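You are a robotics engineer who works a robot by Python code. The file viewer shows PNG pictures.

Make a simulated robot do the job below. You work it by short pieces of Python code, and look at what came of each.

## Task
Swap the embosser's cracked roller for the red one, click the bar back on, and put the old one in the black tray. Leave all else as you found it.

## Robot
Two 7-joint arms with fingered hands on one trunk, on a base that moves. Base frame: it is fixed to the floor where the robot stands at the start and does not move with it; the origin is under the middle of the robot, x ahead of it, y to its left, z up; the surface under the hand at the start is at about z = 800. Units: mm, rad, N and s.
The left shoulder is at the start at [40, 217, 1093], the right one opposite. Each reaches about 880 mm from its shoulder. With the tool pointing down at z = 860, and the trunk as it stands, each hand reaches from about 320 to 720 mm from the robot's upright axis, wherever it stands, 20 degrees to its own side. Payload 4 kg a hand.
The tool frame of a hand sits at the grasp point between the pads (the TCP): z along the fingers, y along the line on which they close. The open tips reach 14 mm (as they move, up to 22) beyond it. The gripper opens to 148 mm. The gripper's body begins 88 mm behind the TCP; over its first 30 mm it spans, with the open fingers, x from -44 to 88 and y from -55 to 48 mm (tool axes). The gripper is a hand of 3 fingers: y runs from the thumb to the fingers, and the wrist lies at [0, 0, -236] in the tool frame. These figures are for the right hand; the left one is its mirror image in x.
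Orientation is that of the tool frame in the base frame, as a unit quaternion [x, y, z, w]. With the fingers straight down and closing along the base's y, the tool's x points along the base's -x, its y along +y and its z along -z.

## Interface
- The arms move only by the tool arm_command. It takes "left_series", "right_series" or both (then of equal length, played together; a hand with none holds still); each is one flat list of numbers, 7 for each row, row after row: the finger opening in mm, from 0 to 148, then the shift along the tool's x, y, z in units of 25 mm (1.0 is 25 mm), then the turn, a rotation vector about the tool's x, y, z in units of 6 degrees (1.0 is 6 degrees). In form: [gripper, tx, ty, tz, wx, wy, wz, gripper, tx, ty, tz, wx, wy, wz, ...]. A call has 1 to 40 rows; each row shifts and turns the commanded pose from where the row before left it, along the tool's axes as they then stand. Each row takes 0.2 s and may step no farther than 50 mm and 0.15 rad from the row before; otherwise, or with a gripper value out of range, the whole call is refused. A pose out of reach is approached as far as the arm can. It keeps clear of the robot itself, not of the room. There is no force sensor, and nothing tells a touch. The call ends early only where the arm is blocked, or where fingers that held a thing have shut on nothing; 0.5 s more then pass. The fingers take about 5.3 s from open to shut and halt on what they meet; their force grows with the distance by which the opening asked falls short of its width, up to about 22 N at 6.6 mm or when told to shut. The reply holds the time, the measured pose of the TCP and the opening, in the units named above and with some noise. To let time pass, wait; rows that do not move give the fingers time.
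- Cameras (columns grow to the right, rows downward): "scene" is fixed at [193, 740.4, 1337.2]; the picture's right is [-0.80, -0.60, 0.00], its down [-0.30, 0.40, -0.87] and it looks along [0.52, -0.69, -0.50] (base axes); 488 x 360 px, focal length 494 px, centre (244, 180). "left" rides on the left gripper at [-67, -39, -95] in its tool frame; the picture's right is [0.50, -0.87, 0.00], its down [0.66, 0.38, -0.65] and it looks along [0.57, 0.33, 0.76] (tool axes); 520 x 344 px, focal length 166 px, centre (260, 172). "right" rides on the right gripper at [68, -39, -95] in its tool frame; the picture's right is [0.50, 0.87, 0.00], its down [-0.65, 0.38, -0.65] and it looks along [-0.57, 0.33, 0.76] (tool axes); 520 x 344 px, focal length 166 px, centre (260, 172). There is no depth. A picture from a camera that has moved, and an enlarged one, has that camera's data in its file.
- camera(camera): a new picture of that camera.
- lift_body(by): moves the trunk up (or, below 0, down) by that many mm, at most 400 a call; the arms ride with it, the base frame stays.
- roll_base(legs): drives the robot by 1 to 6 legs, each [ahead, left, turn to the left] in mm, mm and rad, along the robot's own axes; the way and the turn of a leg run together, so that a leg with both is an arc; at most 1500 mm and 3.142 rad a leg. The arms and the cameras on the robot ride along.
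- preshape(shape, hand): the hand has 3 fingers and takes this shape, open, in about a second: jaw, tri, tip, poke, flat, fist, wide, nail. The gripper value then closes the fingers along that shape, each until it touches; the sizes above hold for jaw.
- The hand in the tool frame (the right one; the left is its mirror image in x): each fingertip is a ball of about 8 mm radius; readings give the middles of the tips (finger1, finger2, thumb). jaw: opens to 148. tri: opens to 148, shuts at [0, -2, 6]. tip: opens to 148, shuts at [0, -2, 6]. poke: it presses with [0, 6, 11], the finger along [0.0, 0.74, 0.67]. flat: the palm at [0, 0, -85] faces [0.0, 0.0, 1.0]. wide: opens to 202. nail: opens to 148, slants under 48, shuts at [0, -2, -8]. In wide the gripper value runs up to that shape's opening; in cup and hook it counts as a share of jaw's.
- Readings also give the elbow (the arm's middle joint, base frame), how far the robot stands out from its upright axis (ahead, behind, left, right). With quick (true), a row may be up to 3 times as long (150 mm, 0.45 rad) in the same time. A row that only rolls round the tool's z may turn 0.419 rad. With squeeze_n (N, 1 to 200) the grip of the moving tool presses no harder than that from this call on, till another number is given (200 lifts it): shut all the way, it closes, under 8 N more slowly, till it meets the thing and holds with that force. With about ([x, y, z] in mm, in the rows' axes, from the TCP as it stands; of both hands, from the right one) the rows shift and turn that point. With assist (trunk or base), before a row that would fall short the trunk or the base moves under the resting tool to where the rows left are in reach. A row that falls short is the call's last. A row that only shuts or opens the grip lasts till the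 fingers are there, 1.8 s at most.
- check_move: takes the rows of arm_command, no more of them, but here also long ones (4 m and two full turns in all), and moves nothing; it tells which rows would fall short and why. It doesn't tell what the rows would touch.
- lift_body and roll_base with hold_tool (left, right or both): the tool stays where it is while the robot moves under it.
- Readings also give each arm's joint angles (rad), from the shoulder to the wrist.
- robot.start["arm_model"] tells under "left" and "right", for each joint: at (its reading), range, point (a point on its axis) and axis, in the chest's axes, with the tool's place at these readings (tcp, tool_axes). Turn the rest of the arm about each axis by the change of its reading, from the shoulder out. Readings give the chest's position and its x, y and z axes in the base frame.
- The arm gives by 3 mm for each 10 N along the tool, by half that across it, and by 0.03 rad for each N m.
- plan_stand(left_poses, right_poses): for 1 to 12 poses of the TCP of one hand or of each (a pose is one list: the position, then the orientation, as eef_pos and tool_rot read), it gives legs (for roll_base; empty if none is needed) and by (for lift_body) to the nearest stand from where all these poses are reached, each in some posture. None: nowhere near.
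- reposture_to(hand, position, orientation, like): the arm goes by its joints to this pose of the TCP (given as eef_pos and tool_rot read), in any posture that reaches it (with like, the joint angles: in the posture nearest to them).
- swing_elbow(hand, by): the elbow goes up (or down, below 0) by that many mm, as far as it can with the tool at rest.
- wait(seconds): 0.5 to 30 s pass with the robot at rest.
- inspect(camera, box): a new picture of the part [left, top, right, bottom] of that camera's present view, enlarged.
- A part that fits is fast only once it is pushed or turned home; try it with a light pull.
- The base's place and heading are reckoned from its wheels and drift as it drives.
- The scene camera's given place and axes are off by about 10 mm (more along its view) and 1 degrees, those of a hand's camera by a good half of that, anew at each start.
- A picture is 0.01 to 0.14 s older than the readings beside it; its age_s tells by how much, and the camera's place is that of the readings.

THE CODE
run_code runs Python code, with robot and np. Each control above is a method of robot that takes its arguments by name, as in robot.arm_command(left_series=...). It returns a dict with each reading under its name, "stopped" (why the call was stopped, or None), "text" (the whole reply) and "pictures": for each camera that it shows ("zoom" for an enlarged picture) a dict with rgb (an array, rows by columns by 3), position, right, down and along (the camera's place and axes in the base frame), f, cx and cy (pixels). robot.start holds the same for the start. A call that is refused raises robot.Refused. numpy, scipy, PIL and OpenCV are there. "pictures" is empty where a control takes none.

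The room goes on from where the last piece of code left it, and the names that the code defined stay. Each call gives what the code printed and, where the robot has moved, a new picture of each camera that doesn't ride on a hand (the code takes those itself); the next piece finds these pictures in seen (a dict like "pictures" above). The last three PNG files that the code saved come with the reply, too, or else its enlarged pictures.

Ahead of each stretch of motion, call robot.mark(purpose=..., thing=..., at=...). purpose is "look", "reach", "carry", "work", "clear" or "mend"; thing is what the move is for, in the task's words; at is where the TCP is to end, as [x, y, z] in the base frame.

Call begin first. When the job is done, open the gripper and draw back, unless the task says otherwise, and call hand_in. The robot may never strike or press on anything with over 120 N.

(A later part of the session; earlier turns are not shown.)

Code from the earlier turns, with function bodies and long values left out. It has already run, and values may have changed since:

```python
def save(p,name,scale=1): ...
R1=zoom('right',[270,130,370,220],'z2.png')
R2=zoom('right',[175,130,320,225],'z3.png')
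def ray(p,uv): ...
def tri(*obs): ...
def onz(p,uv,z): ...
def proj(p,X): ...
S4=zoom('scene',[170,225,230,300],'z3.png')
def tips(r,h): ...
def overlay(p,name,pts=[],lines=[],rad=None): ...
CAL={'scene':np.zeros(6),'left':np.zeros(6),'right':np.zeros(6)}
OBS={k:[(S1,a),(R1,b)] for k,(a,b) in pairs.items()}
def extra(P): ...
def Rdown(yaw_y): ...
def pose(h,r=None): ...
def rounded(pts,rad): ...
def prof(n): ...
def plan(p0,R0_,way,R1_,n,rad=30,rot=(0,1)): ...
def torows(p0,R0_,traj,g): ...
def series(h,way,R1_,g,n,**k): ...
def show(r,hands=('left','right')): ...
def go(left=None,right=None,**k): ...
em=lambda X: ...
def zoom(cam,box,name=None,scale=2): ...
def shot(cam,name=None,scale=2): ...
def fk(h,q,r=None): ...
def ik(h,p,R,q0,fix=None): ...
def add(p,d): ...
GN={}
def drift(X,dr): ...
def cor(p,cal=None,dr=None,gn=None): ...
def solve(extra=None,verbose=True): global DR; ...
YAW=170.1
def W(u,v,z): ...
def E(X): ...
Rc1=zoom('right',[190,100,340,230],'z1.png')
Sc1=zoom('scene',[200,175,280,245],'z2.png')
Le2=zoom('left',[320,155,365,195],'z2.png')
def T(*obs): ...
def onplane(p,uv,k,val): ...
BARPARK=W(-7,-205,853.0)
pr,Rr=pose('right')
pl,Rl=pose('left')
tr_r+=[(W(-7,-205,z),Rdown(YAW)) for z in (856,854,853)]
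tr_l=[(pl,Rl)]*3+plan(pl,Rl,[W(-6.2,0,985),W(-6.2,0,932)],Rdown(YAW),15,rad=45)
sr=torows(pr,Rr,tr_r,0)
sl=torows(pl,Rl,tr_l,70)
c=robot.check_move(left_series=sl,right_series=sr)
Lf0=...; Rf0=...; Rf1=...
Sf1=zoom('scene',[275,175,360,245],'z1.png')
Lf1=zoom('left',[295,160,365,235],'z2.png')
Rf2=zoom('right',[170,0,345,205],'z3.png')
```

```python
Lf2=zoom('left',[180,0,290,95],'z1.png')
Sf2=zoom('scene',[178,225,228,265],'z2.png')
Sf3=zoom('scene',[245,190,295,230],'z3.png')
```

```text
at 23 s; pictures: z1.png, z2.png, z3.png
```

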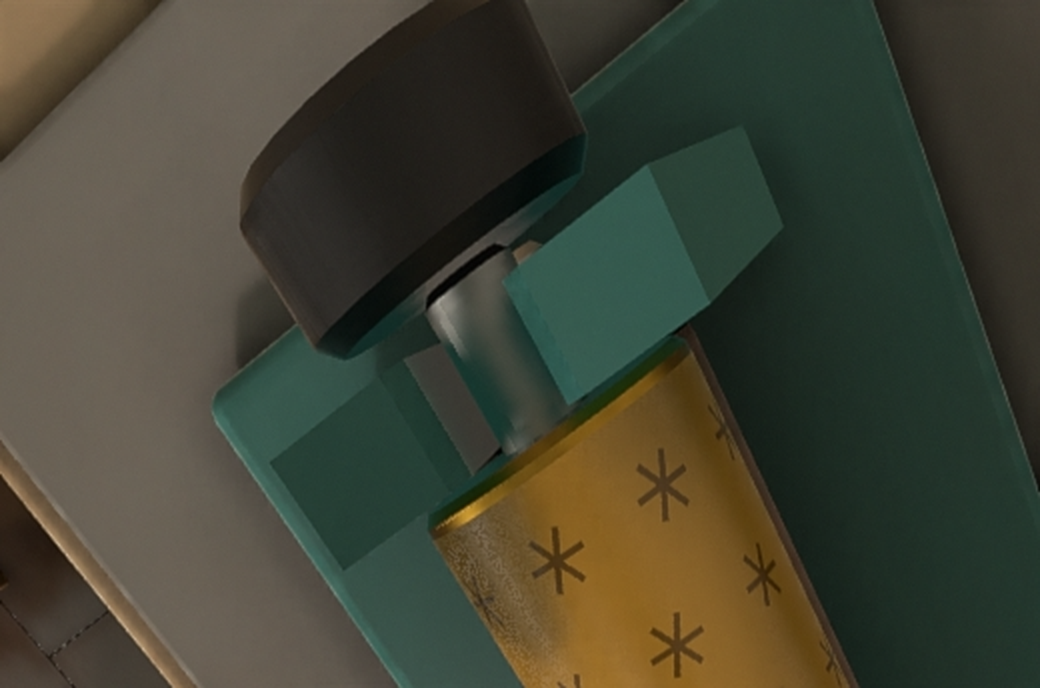

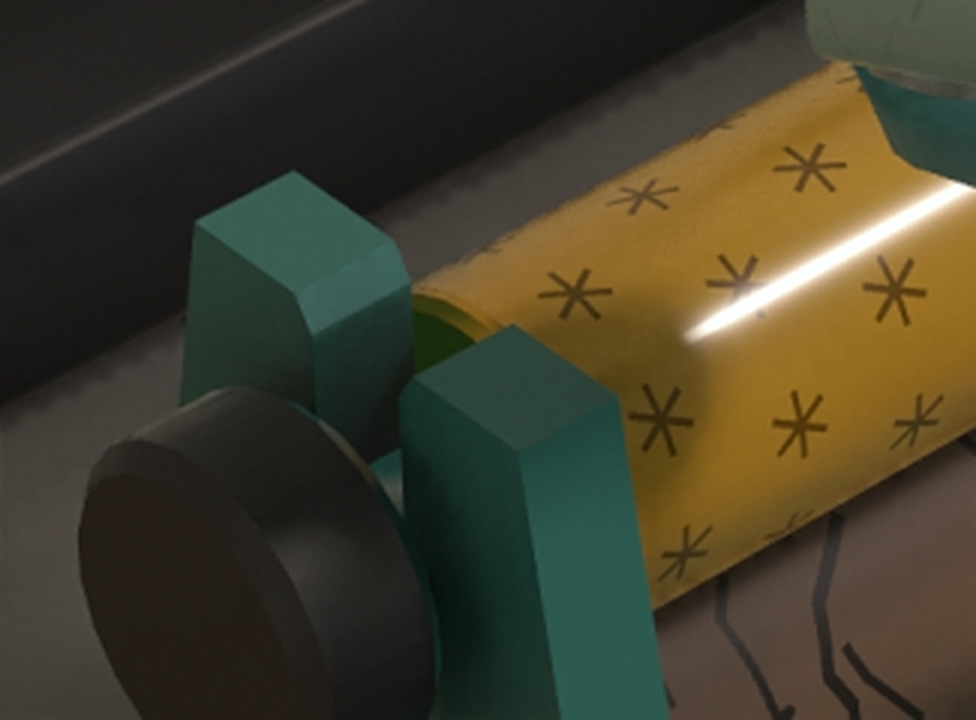

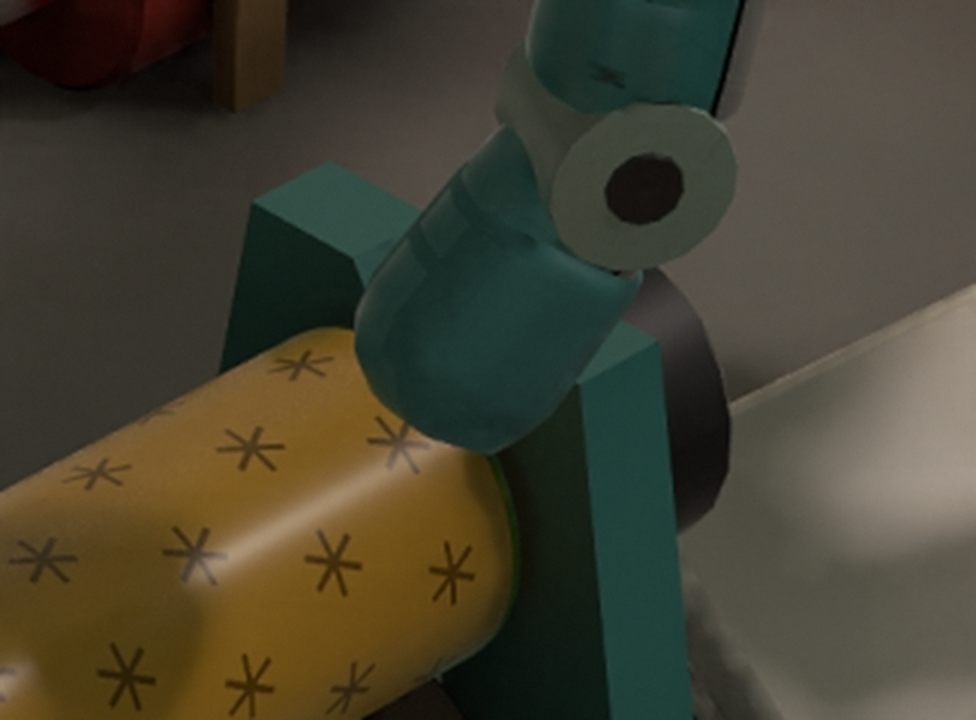

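```python
Rf3=zoom('right',[170,190,270,305],'z1.png')
Rf4=zoom('right',[0,0,120,120],'z2.png')
Rf5=zoom('right',[0,135,130,270],'z3.png')
for p in (Rf0,Rf1,Rf2,Rf3,Rf4,Rf5): p['grp']='Rf'
for p in (Lf0,Lf1,Lf2): p['grp']='Lf'
Le2['grp']='Le'; Rc1['grp']='Rc'
add(Lf2,{'k++o':(650,165),'k++i':(709,303),'k-+o':(271,463),'k-+i':(344,571),'base-+':(215,408)})
add(Sf2,{'k++o':(196,222),'k++i':(294,170),'k-+o':(519,451),'k-+i':(619,397)})
add(Lf1,{'k+-i':(460,182),'k+-o':(483,236),'k--i':(139,299),'k--o':(168,346)})
add(Sf3,{'k+-i':(252,203),'k+-o':(331,162),'k--i':(580,384),'k--o':(659,341)})
add(Le2,{'k-+o':(326,429),'k++o':(731,284),'foot-+':(44,36)}); add(S4,{'foot-+':(590,678)})
add(Lf0,{'mat-+':(297,78)})
```

```text
at 23 s; pictures: z1.png, z2.png, z3.png
```

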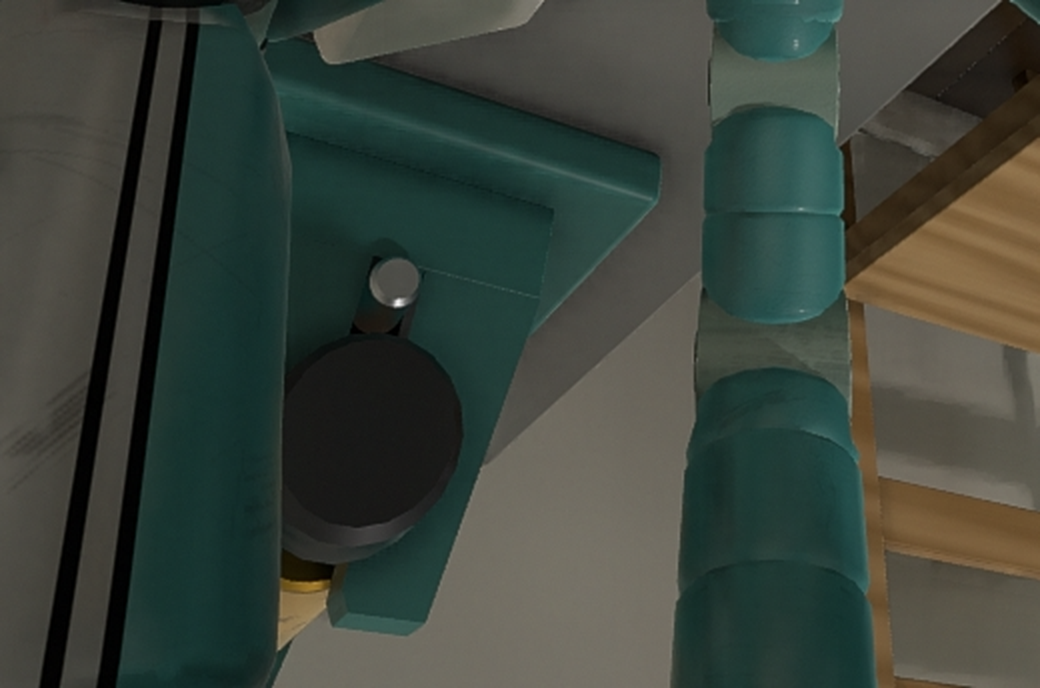

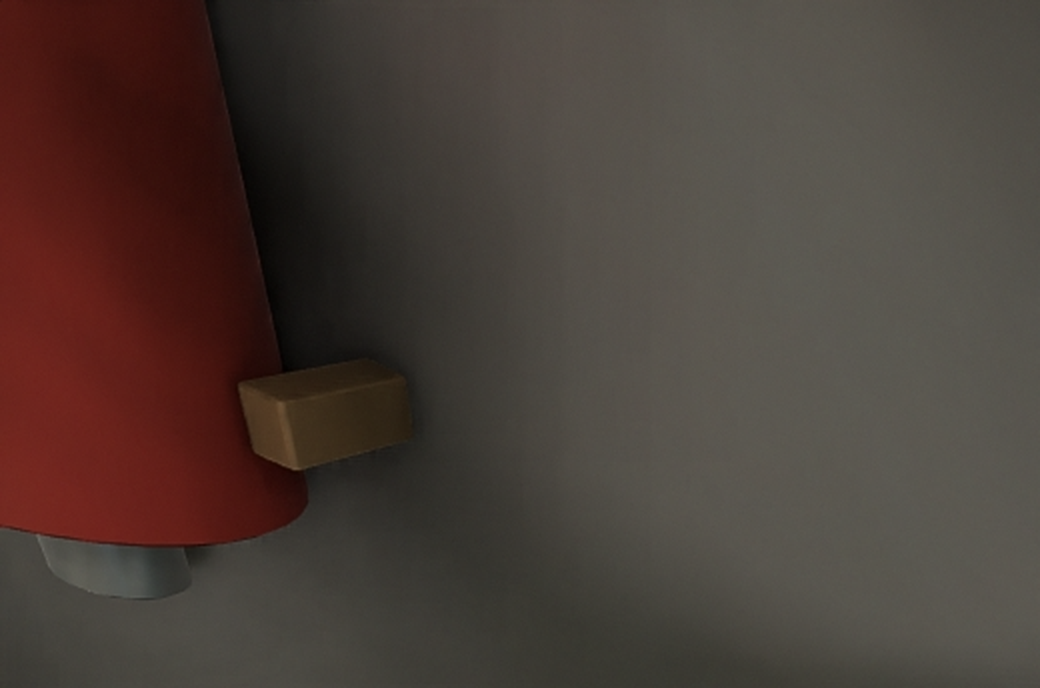

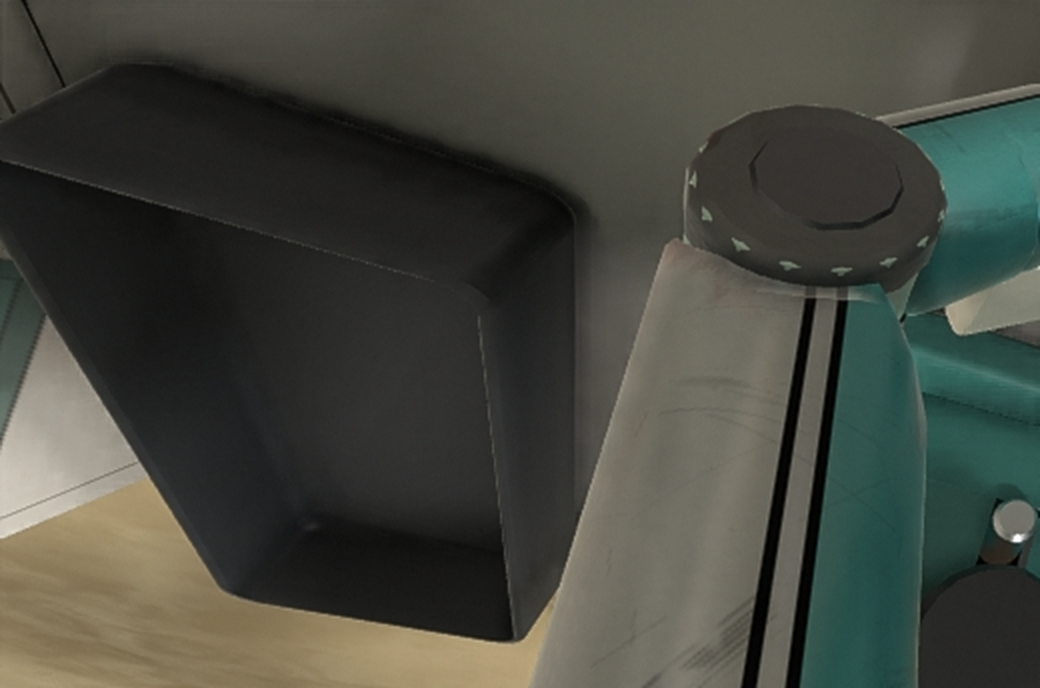

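```python
add(Rf3,{'k--o':(426,624),'k--i':(408,636),'base--':(655,198),'foot--':(553,209)})
add(R1,{'foot--':(452,148)})
add(Rf4,{'ch1':(297,468),'ch2':(283,403)}); add(Sc1,{'ch1':(654,149),'ch2':(680,136)})
add(Rf5,{'tr++':(228,595),'tr-+':(517,641),'tr--':(481,296)}); add(R2,{'tr--':(679,374)})
add(Rc1,{'bar++':(178,515),'bar-+':(353,574)})
def extra(P):
    ks=[P['k'+s][2] for s in ('++o','++i','-+o','-+i','+-o','+-i','--o','--i')]
    return [(P['bar++'][2]-P['bar--'][2])/0.7,(P['bar-+'][2]-P['bar--'][2])/0.7,(P['base-+'][2]-P['base--'][2])/0.7,(P['fr++'][2]-P['fr+-'][2])/0.5,(P['mat-+'][2]-P['mat--'][2])/0.7]+list((ks-np.mean(ks))/0.2)
P=solve(extra,verbose=False)
for c in CAL: print(c,CAL[c][:3],np.degrees(CAL[c][3:]))
for g in GN: print(g,GN[g][:3],np.degrees(GN[g][3:]))
for k in P: print(k,E(P[k]),tri(*[(cor(p),uv) for p,uv in OBS[k]])[1])
```

```text
scene [-5.66 10.56 -4.04] [-0.16  0.88 -0.11]
left [-7.65  5.29 -2.67] [ 0.43 -0.33 -0.34]
right [-1.67 -0.83  2.18] [-0.38  0.42 -0.11]
L0 [0.13 0.03 0.08] [-0.04  0.06  0.04]
Lb [ 0.27 -0.09 -0.1 ] [ 0.08  0.01 -0.01]
R0 [ 0.02  0.22 -0.12] [-0.15 -0.04 -0.03]
Ra [-0.1  -0.03  0.16] [0.01 0.03 0.03]
Rb [0.14 0.12 0.01] [0.05 0.05 0.04]
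Le [ 0.04 -0.15 -0.05] [ 0.07  0.02 -0.03]
Lf [-0.52  0.26  0.04] [-0.07 -0.12 -0.03]
Rc [ 0.26 -0.25  0.1 ] [ 0.07  0.07 -0.  ]
Rf [-0.33 -0.07 -0.13] [-0.01 -0.08 -0.05]
bar++ [ 19.14  79.7  911.66] [0.0, 0.2, 0.5, 0.9, 0.5, 0.2]
bar-+ [-18.58  79.53 911.28] [0.7, 0.2, 1.1, 0.9, 0.2, 0.6]
bar-- [-18.54 -79.99 911.19] [0.2, 0.4, 0.7, 0.6, 0.5]
base-+ [-48.34  87.97 825.16] [0.8, 0.1, 0.6, 0.7, 0.1]
base-- [-48.44 -89.06 824.67] [0.5, 0.8, 0.3, 0.7, 0.6]
h++ [  6.66  21.23 931.56] [0.3, 0.1, 0.4, 0.7, 0.4]
h-+ [ -6.24  20.56 931.14] [0.3, 0.5, 1.4, 1.7, 0.4]
h-- [ -5.8  -21.52 931.11] [0.2, 0.3, 0.2, 0.2, 0.5]
h+- [  6.96 -21.25 931.71] [0.5, 1.2, 0.2, 0.3, 1.3]
mat-+ [-83.1  123.65 811.19] [0.9, 0.1, 0.3, 0.1, 0.5, 0.6, 0.3]
fr++ [ 119.26 -388.26  804.2 ] [0.0, 0.0]
fr+- [ 119.52 -522.34  804.27] [0.2, 0.2]
fir [ 167.8  -397.51  803.52] [0.1, 0.1]
chock [ 136.34 -284.84  827.59] [0.6, 0.6]
redax+ [ 155.34 -156.36  828.28] [0.3, 0.3, 0.3]
c1 [270.69 -55.39 925.42] [0.6, 0.6]
c2 [ 269.55 -187.5   926.25] [0.0, 0.0]
c3 [ 333.73  -55.03 1039.16] [0.6, 0.6]
c4 [ 332.07 -188.73 1039.59] [0.3, 0.3]
c5 [ 206.03 -188.86  811.48] [0.3, 0.2, 0.4]
tr+- [178.01 -85.61 841.63] [0.8, 0.8]
tr++ [178.94 105.5  840.47] [0.4, 0.5, 0.7, 0.9]
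tr-+ [109.58 104.97 840.65] [1.1, 0.2, 1.9, 1.1]
bar+- [ 19.3  -79.71 911.21] [0.3, 0.5, 0.5, 0.1, 0.5]
base+- [ 48.48 -89.46 824.09] [0.8, 0.4, 0.7]
base++ [ 49.28  88.59 824.85] [0.1, 0.1]
mat-- [ -82.55 -353.58  811.04] [0.7, 0.7]
k++o [ 20.54  75.27 904.1 ] [0.2, 0.2, 0.3]
k++i [ 20.61  65.39 904.11] [0.1, 0.1]
k-+o [-19.33  75.33 904.1 ] [0.1, 0.1, 0.1]
k-+i [-19.46  65.36 904.1 ] [0.0, 0.0]
k+-i [ 20.42 -66.18 904.09] [0.0, 0.0]
k+-o [ 20.31 -76.11 904.09] [0.0, 0.0]
k--i [-19.64 -66.36 904.11] [0.4, 0.1, 0.4]
k--o [-19.8  -76.09 904.15] [0.3, 0.1, 0.3]
foot-+ [-29.5   75.66 827.3 ] [0.2, 0.2]
foot-- [-29.26 -75.56 826.67] [0.1, 0.1]
ch1 [ 134.26 -180.67  828.37] [0.1, 0.1]
ch2 [ 134.39 -187.88  828.23] [0.2, 0.2]
tr-- [107.89 -89.16 841.8 ] [0.4, 0.4]
at 23 s; pictures: none, as the robot has not moved
```

```python
YAW=170.05
pr,Rr=pose('right'); pl,Rl=pose('left')
tr_r=[(pr,Rr)]*4+plan(pr,Rr,[W(-7,-205,935)],Rdown(YAW),5)
tr_l=plan(pl,Rl,[W(-6.5,-0.4,885.5)],Rdown(YAW),9)
robot.mark(purpose='reach',thing='the yellow roller',at=W(-6.5,-0.4,885.5).tolist())
r=go(left=torows(pl,Rl,tr_l,62),right=torows(pr,Rr,tr_r,66)); print(E(r['right_eef_pos']),E(r['left_eef_pos']))
Lg0=shot('left','z1.png'); Rg0=shot('right','z2.png'); Sg1=zoom('scene',[170,170,360,300],'z3.png')
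```

```text
t 25.6 stopped None
left [554.4 267.8 885.8] yawY 170.02 z [-0.001, 0.004, -1.0] w 61.7 [[-32.8, 18.4, 4.8], [33.9, 19.0, 6.7], [0.0, -37.4, 6.6]] elbow [369.2, 457.9, 1216.8] q [1.96, 0.141, -2.044, 1.585, -1.562, 1.4, 0.349]
right [518.7  65.7 934.4] yawY 169.61 z [0.0, 0.003, -1.0] w 66.0 [[34.9, 21.1, 6.2], [-35.8, 20.4, 6.0], [-0.6, -40.6, 6.2]] elbow [534.3, -213.4, 1183.8] q [1.915, 0.761, -1.724, 2.189, -1.888, 1.808, 1.361]
[  -7.05 -204.46  934.4 ] [ -6.63   0.77 885.8 ]
at 26 s; pictures: scene, z1.png, z2.png, z3.png
```

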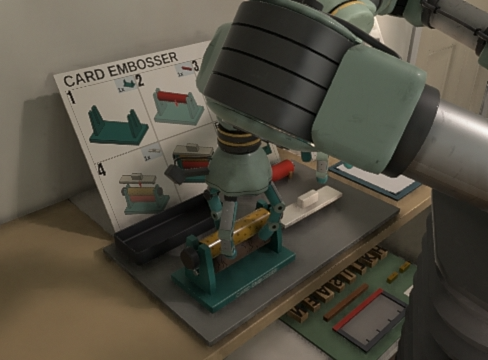

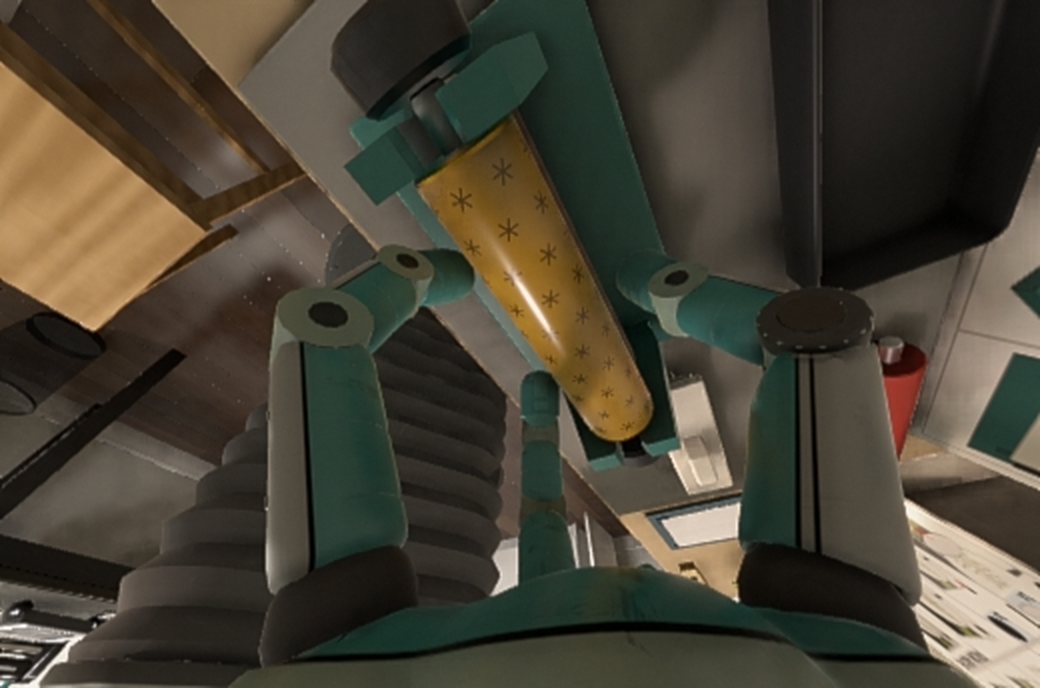

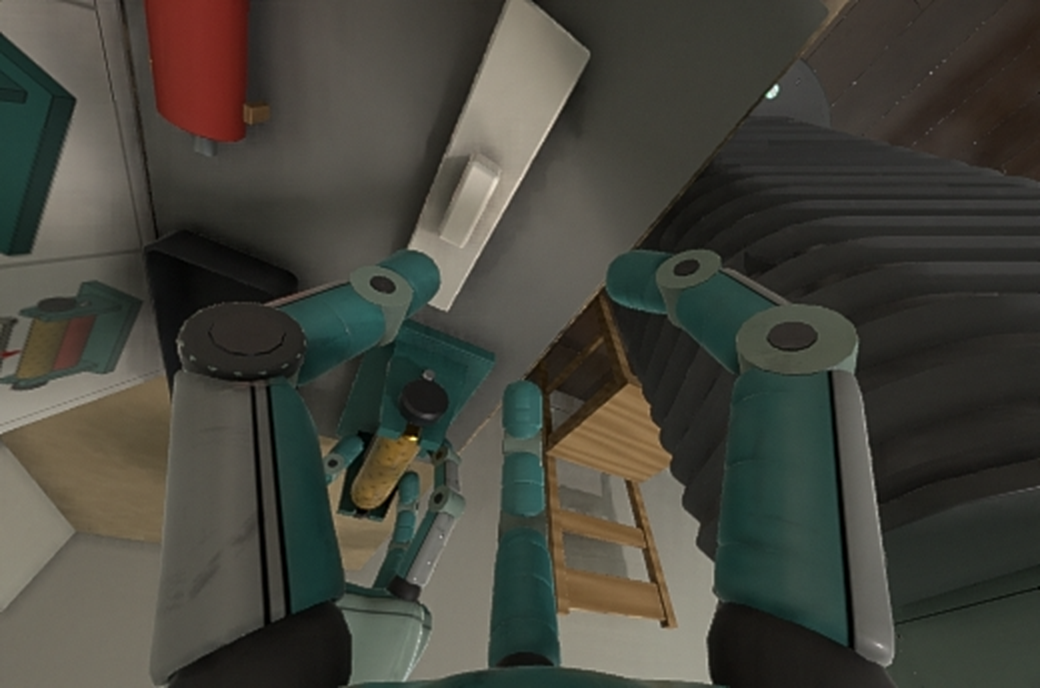

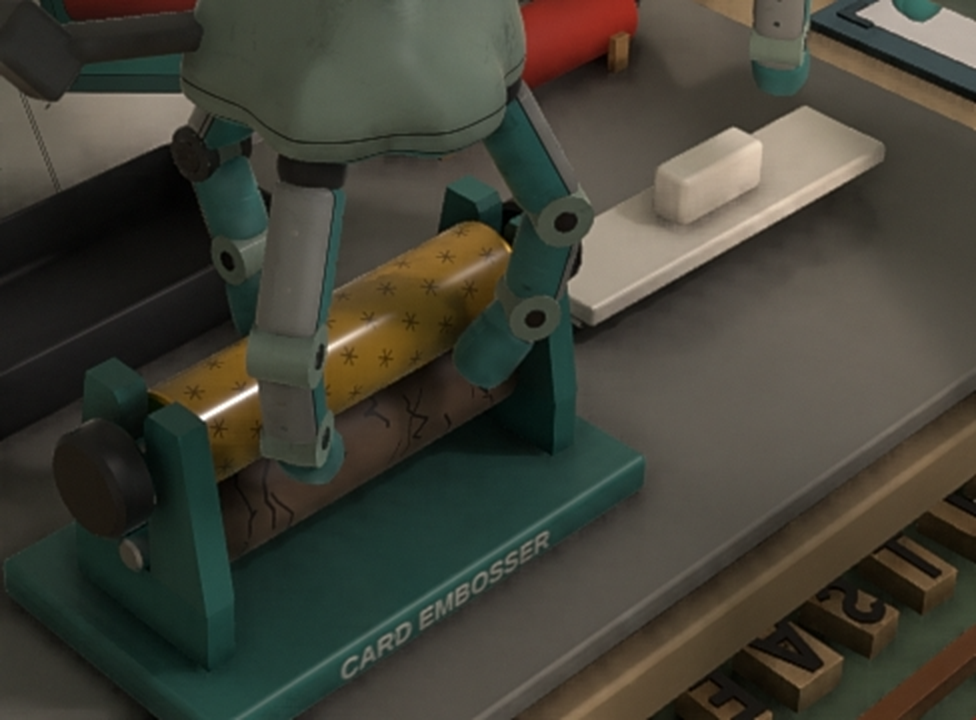

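```python
Lg1=zoom('left',[160,0,350,245])
Rg1=zoom('right',[190,0,310,165],'z3.png')
r=go(left=[0,0,0,0,0,0,0],squeeze_n=12); print(E(r['left_eef_pos']))
YEL_GRASP=r
Lh1=zoom('left',[160,0,350,245],'z1.png'); Sh1=zoom('scene',[160,185,310,315],'z2.png')
```

```text
t 28.9 stopped None
left [553.  268.1 884.1] yawY 169.93 z [-0.008, 0.004, -1.0] w 23.2 [[-6.1, 9.0, 7.2], [7.0, 9.3, 6.9], [-0.4, -31.8, 6.3]] elbow [371.7, 455.7, 1215.0] q [1.957, 0.141, -2.046, 1.588, -1.562, 1.401, 0.351]
[ -8.06   0.83 884.1 ]
at 29 s; pictures: scene, z3.png, z1.png, z2.png
```

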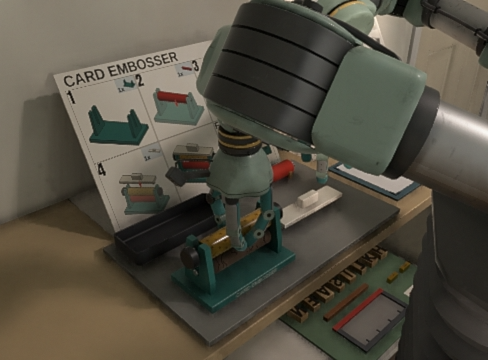

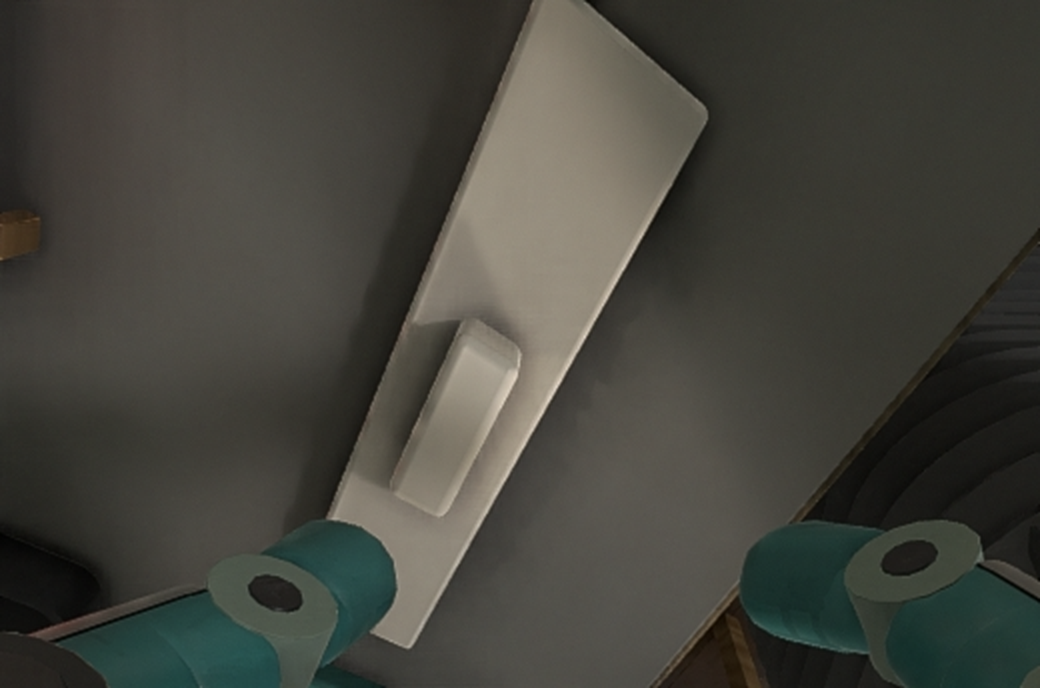

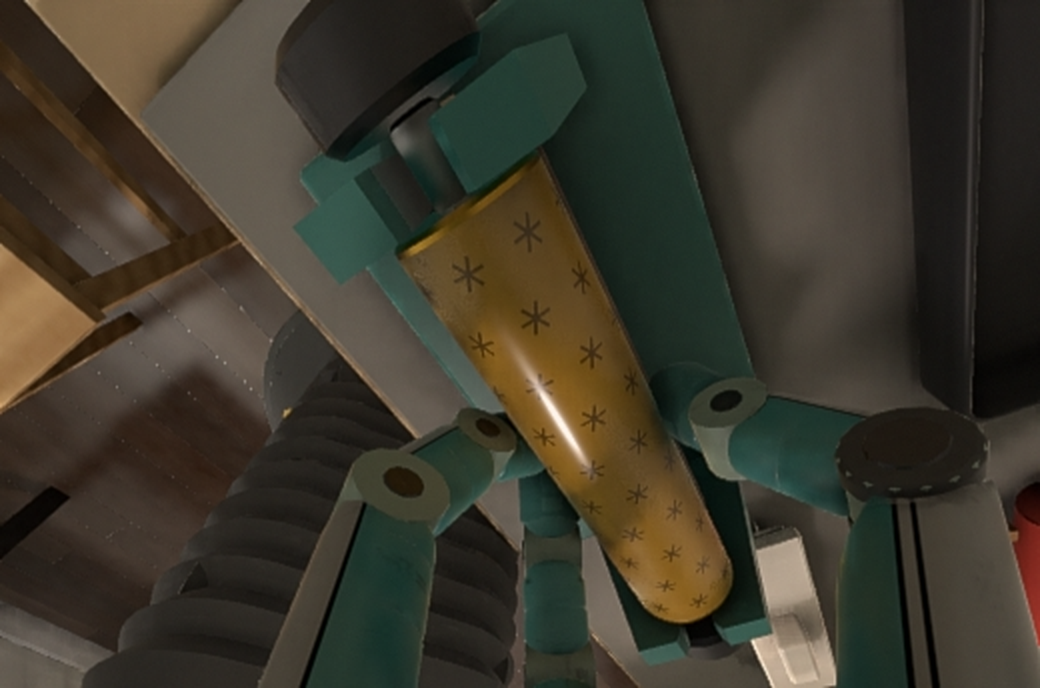

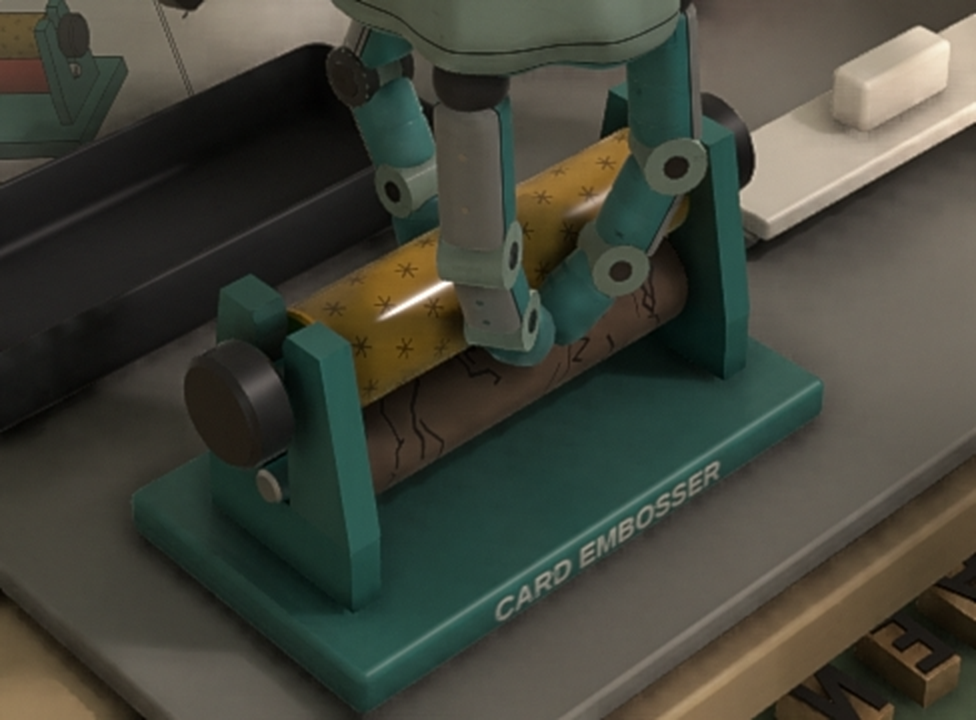

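```python
r=go(left=[32,0,0,0,0,0,0]); print(E(r['left_eef_pos']))
Lh2=zoom('left',[160,0,350,245],'z1.png'); Sh2=zoom('scene',[160,185,310,315],'z2.png'); Rh2=zoom('right',[150,180,250,280],'z3.png')
```

```text
t 30.1 stopped None
left [554.2 268.  884.7] yawY 170.02 z [-0.001, 0.002, -1.0] w 35.5 [[-23.0, 15.8, 4.9], [22.4, 15.1, 6.0], [0.6, -27.6, 7.5]] elbow [369.9, 457.4, 1220.7] q [1.96, 0.14, -2.044, 1.585, -1.564, 1.4, 0.351]
[ -6.86   0.93 884.7 ]
at 30 s; pictures: scene, z1.png, z2.png, z3.png
```

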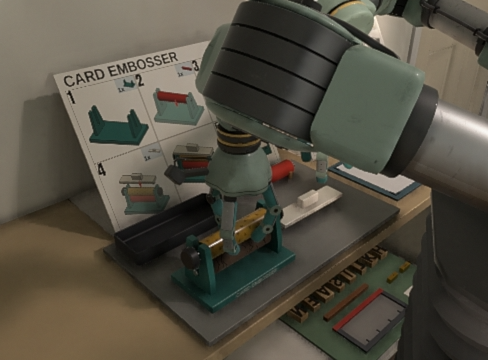

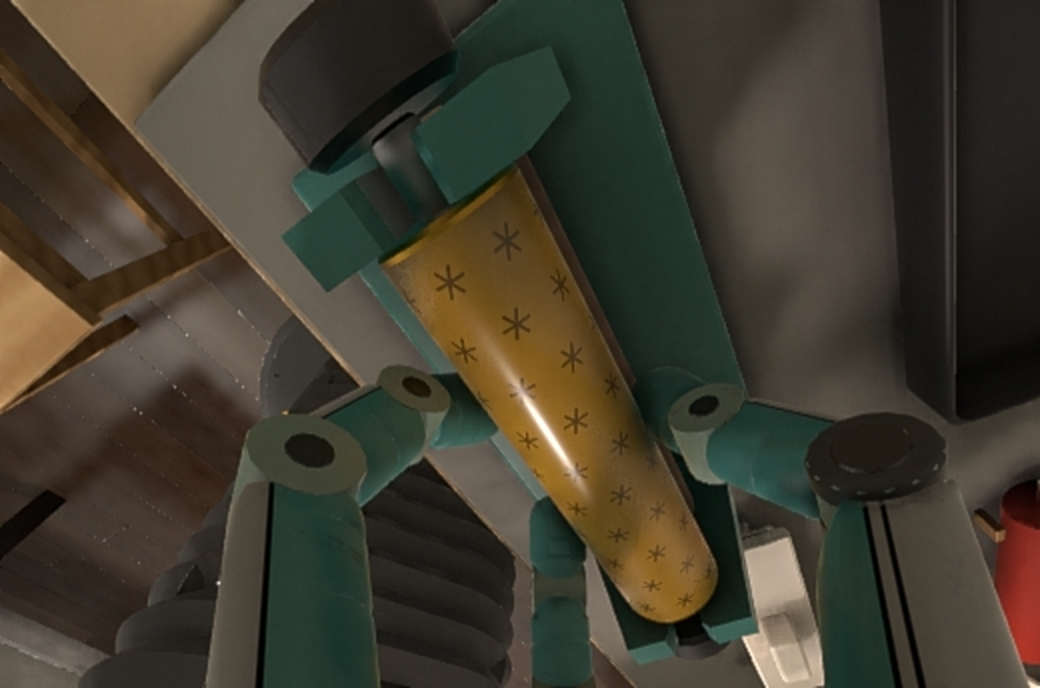

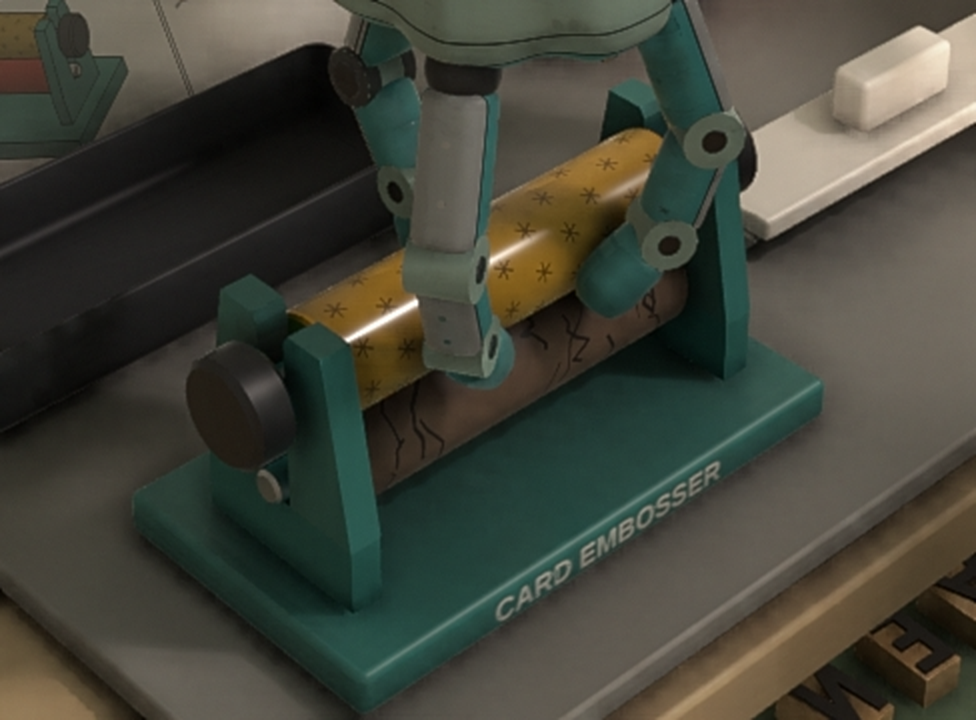

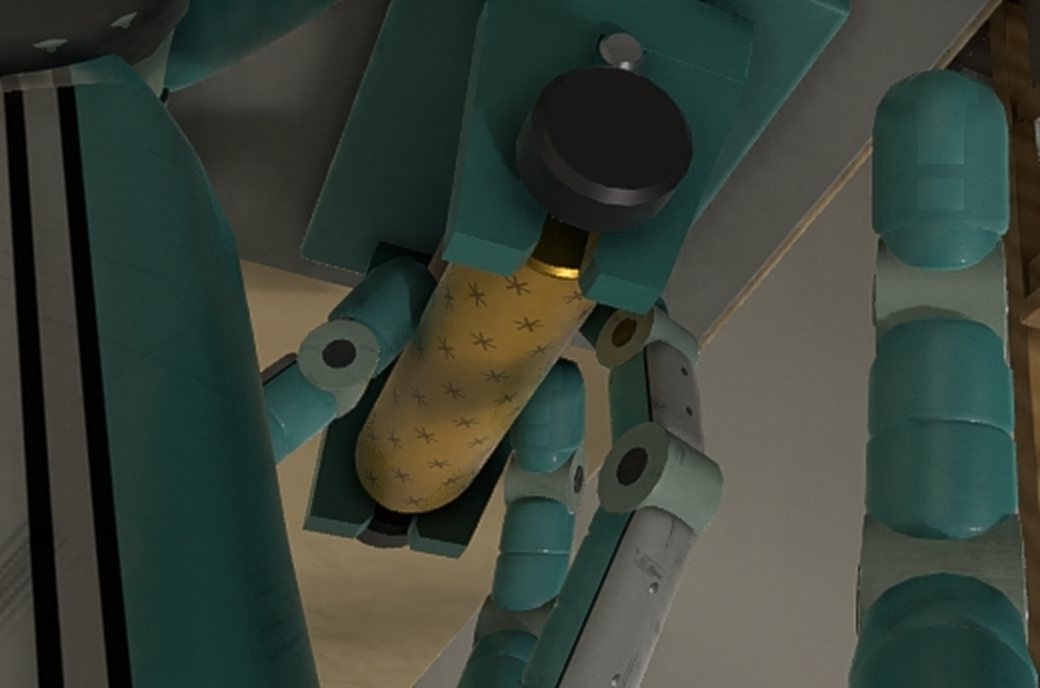

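```python
pl,Rl=pose('left')
robot.mark(purpose='carry',thing='the yellow roller',at=W(-10,215,930).tolist())
r=go(left=torows(pl,Rl,[(pl,Rl)]+plan(pl,Rl,[pl+[0,0,16]],Rl,4),28.5)); print(E(r['left_eef_pos']))
YEL_UP=r
Li1=zoom('left',[160,0,350,245],'z1.png'); Si1=zoom('scene',[160,185,310,315],'z2.png'); Ri1=zoom('right',[150,180,250,280],'z3.png')
```

```text
t 31.6 stopped None
left [554.4 266.6 903.7] yawY 170.02 z [-0.001, 0.002, -1.0] w 32.0 [[-13.0, 13.9, 2.7], [13.8, 14.1, 2.9], [0.6, -27.6, 7.5]] elbow [365.8, 458.1, 1229.0] q [1.988, 0.143, -2.032, 1.58, -1.545, 1.429, 0.326]
[ -6.43  -0.41 903.7 ]
at 32 s; pictures: scene, z1.png, z2.png, z3.png
```

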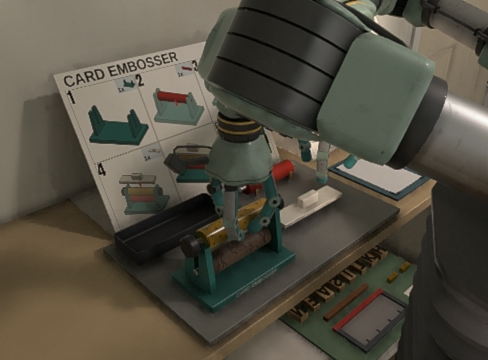

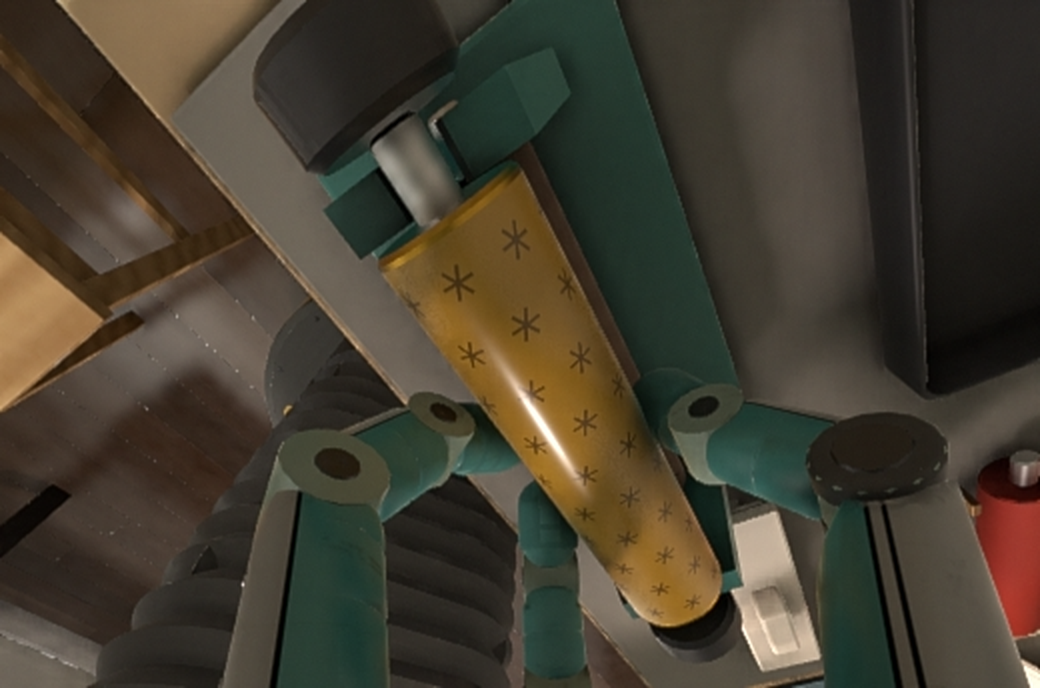

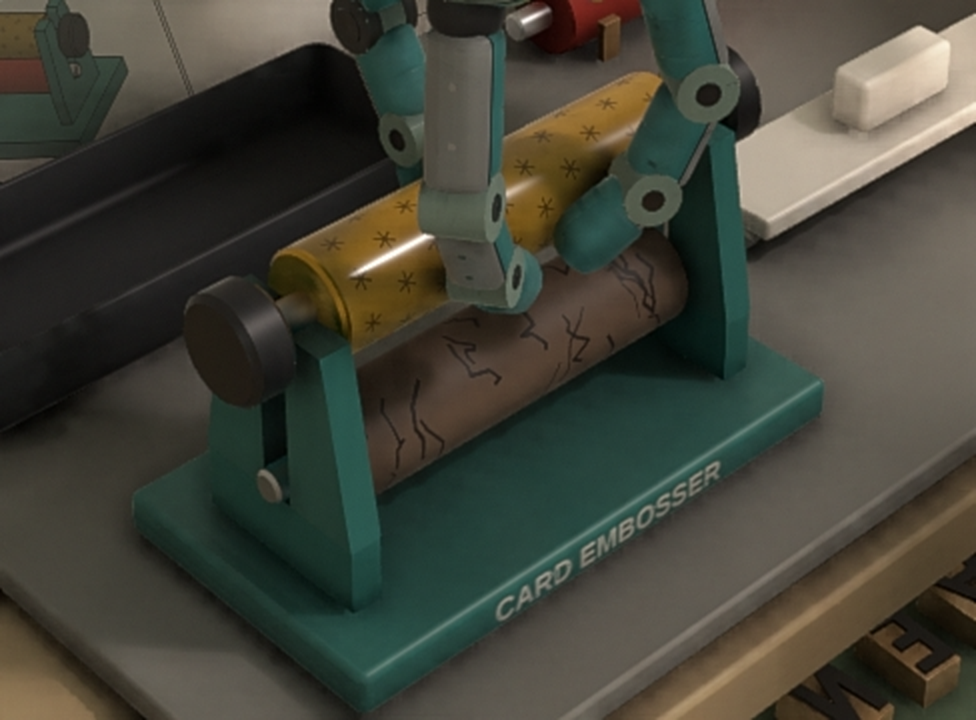

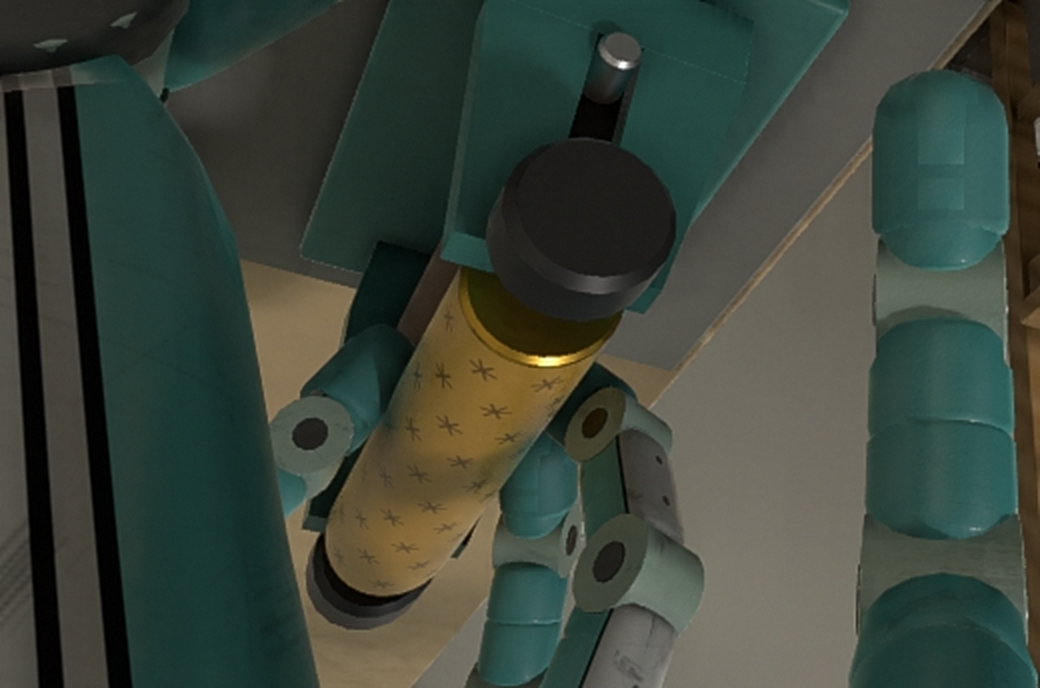

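```python
pr,Rr=pose('right'); pl,Rl=pose('left')
tr_l=plan(pl,Rl,[W(-6.5,-0.4,950),W(-25,245,950)],Rdown(YAW),13,rad=22); tr_l+=[tr_l[-1]]*2
tr_r=[(pr,Rr)]*4+plan(pr,Rr,[W(-6,-0.4,935)],Rdown(YAW),11)
robot.mark(purpose='carry',thing='the yellow roller',at=W(-25,245,950).tolist())
r=go(left=torows(pl,Rl,tr_l,28.5),right=torows(pr,Rr,tr_r,62)); print(E(r['right_eef_pos']),E(r['left_eef_pos']))
Lj1=zoom('left',[160,0,350,245],'z1.png'); Rj1=zoom('right',[180,0,350,200],'z2.png'); Sj1=zoom('scene',[160,185,310,315],'z3.png')
```

```text
t 35.6 stopped None
left [578.6 512.5 947. ] yawY 170.02 z [-0.003, 0.0, -1.0] w 32.0 [[-13.0, 13.9, 2.7], [13.3, 12.7, 3.1], [0.6, -27.6, 7.5]] elbow [298.4, 554.9, 1231.1] q [2.04, 0.452, -2.196, 1.246, -1.52, 1.62, -0.405]
right [555.9 265.6 933.8] yawY 170.34 z [-0.003, -0.003, -1.0] w 60.3 [[32.3, 19.2, 6.5], [-33.2, 18.7, 6.2], [-0.2, -39.0, 6.4]] elbow [548.9, -15.1, 1187.3] q [1.841, 0.215, -1.71, 1.567, -1.869, 1.801, 1.279]
[ -4.78  -1.14 933.8 ] [-24.86 245.99 947.  ]
at 36 s; pictures: scene, z1.png, z2.png, z3.png
```

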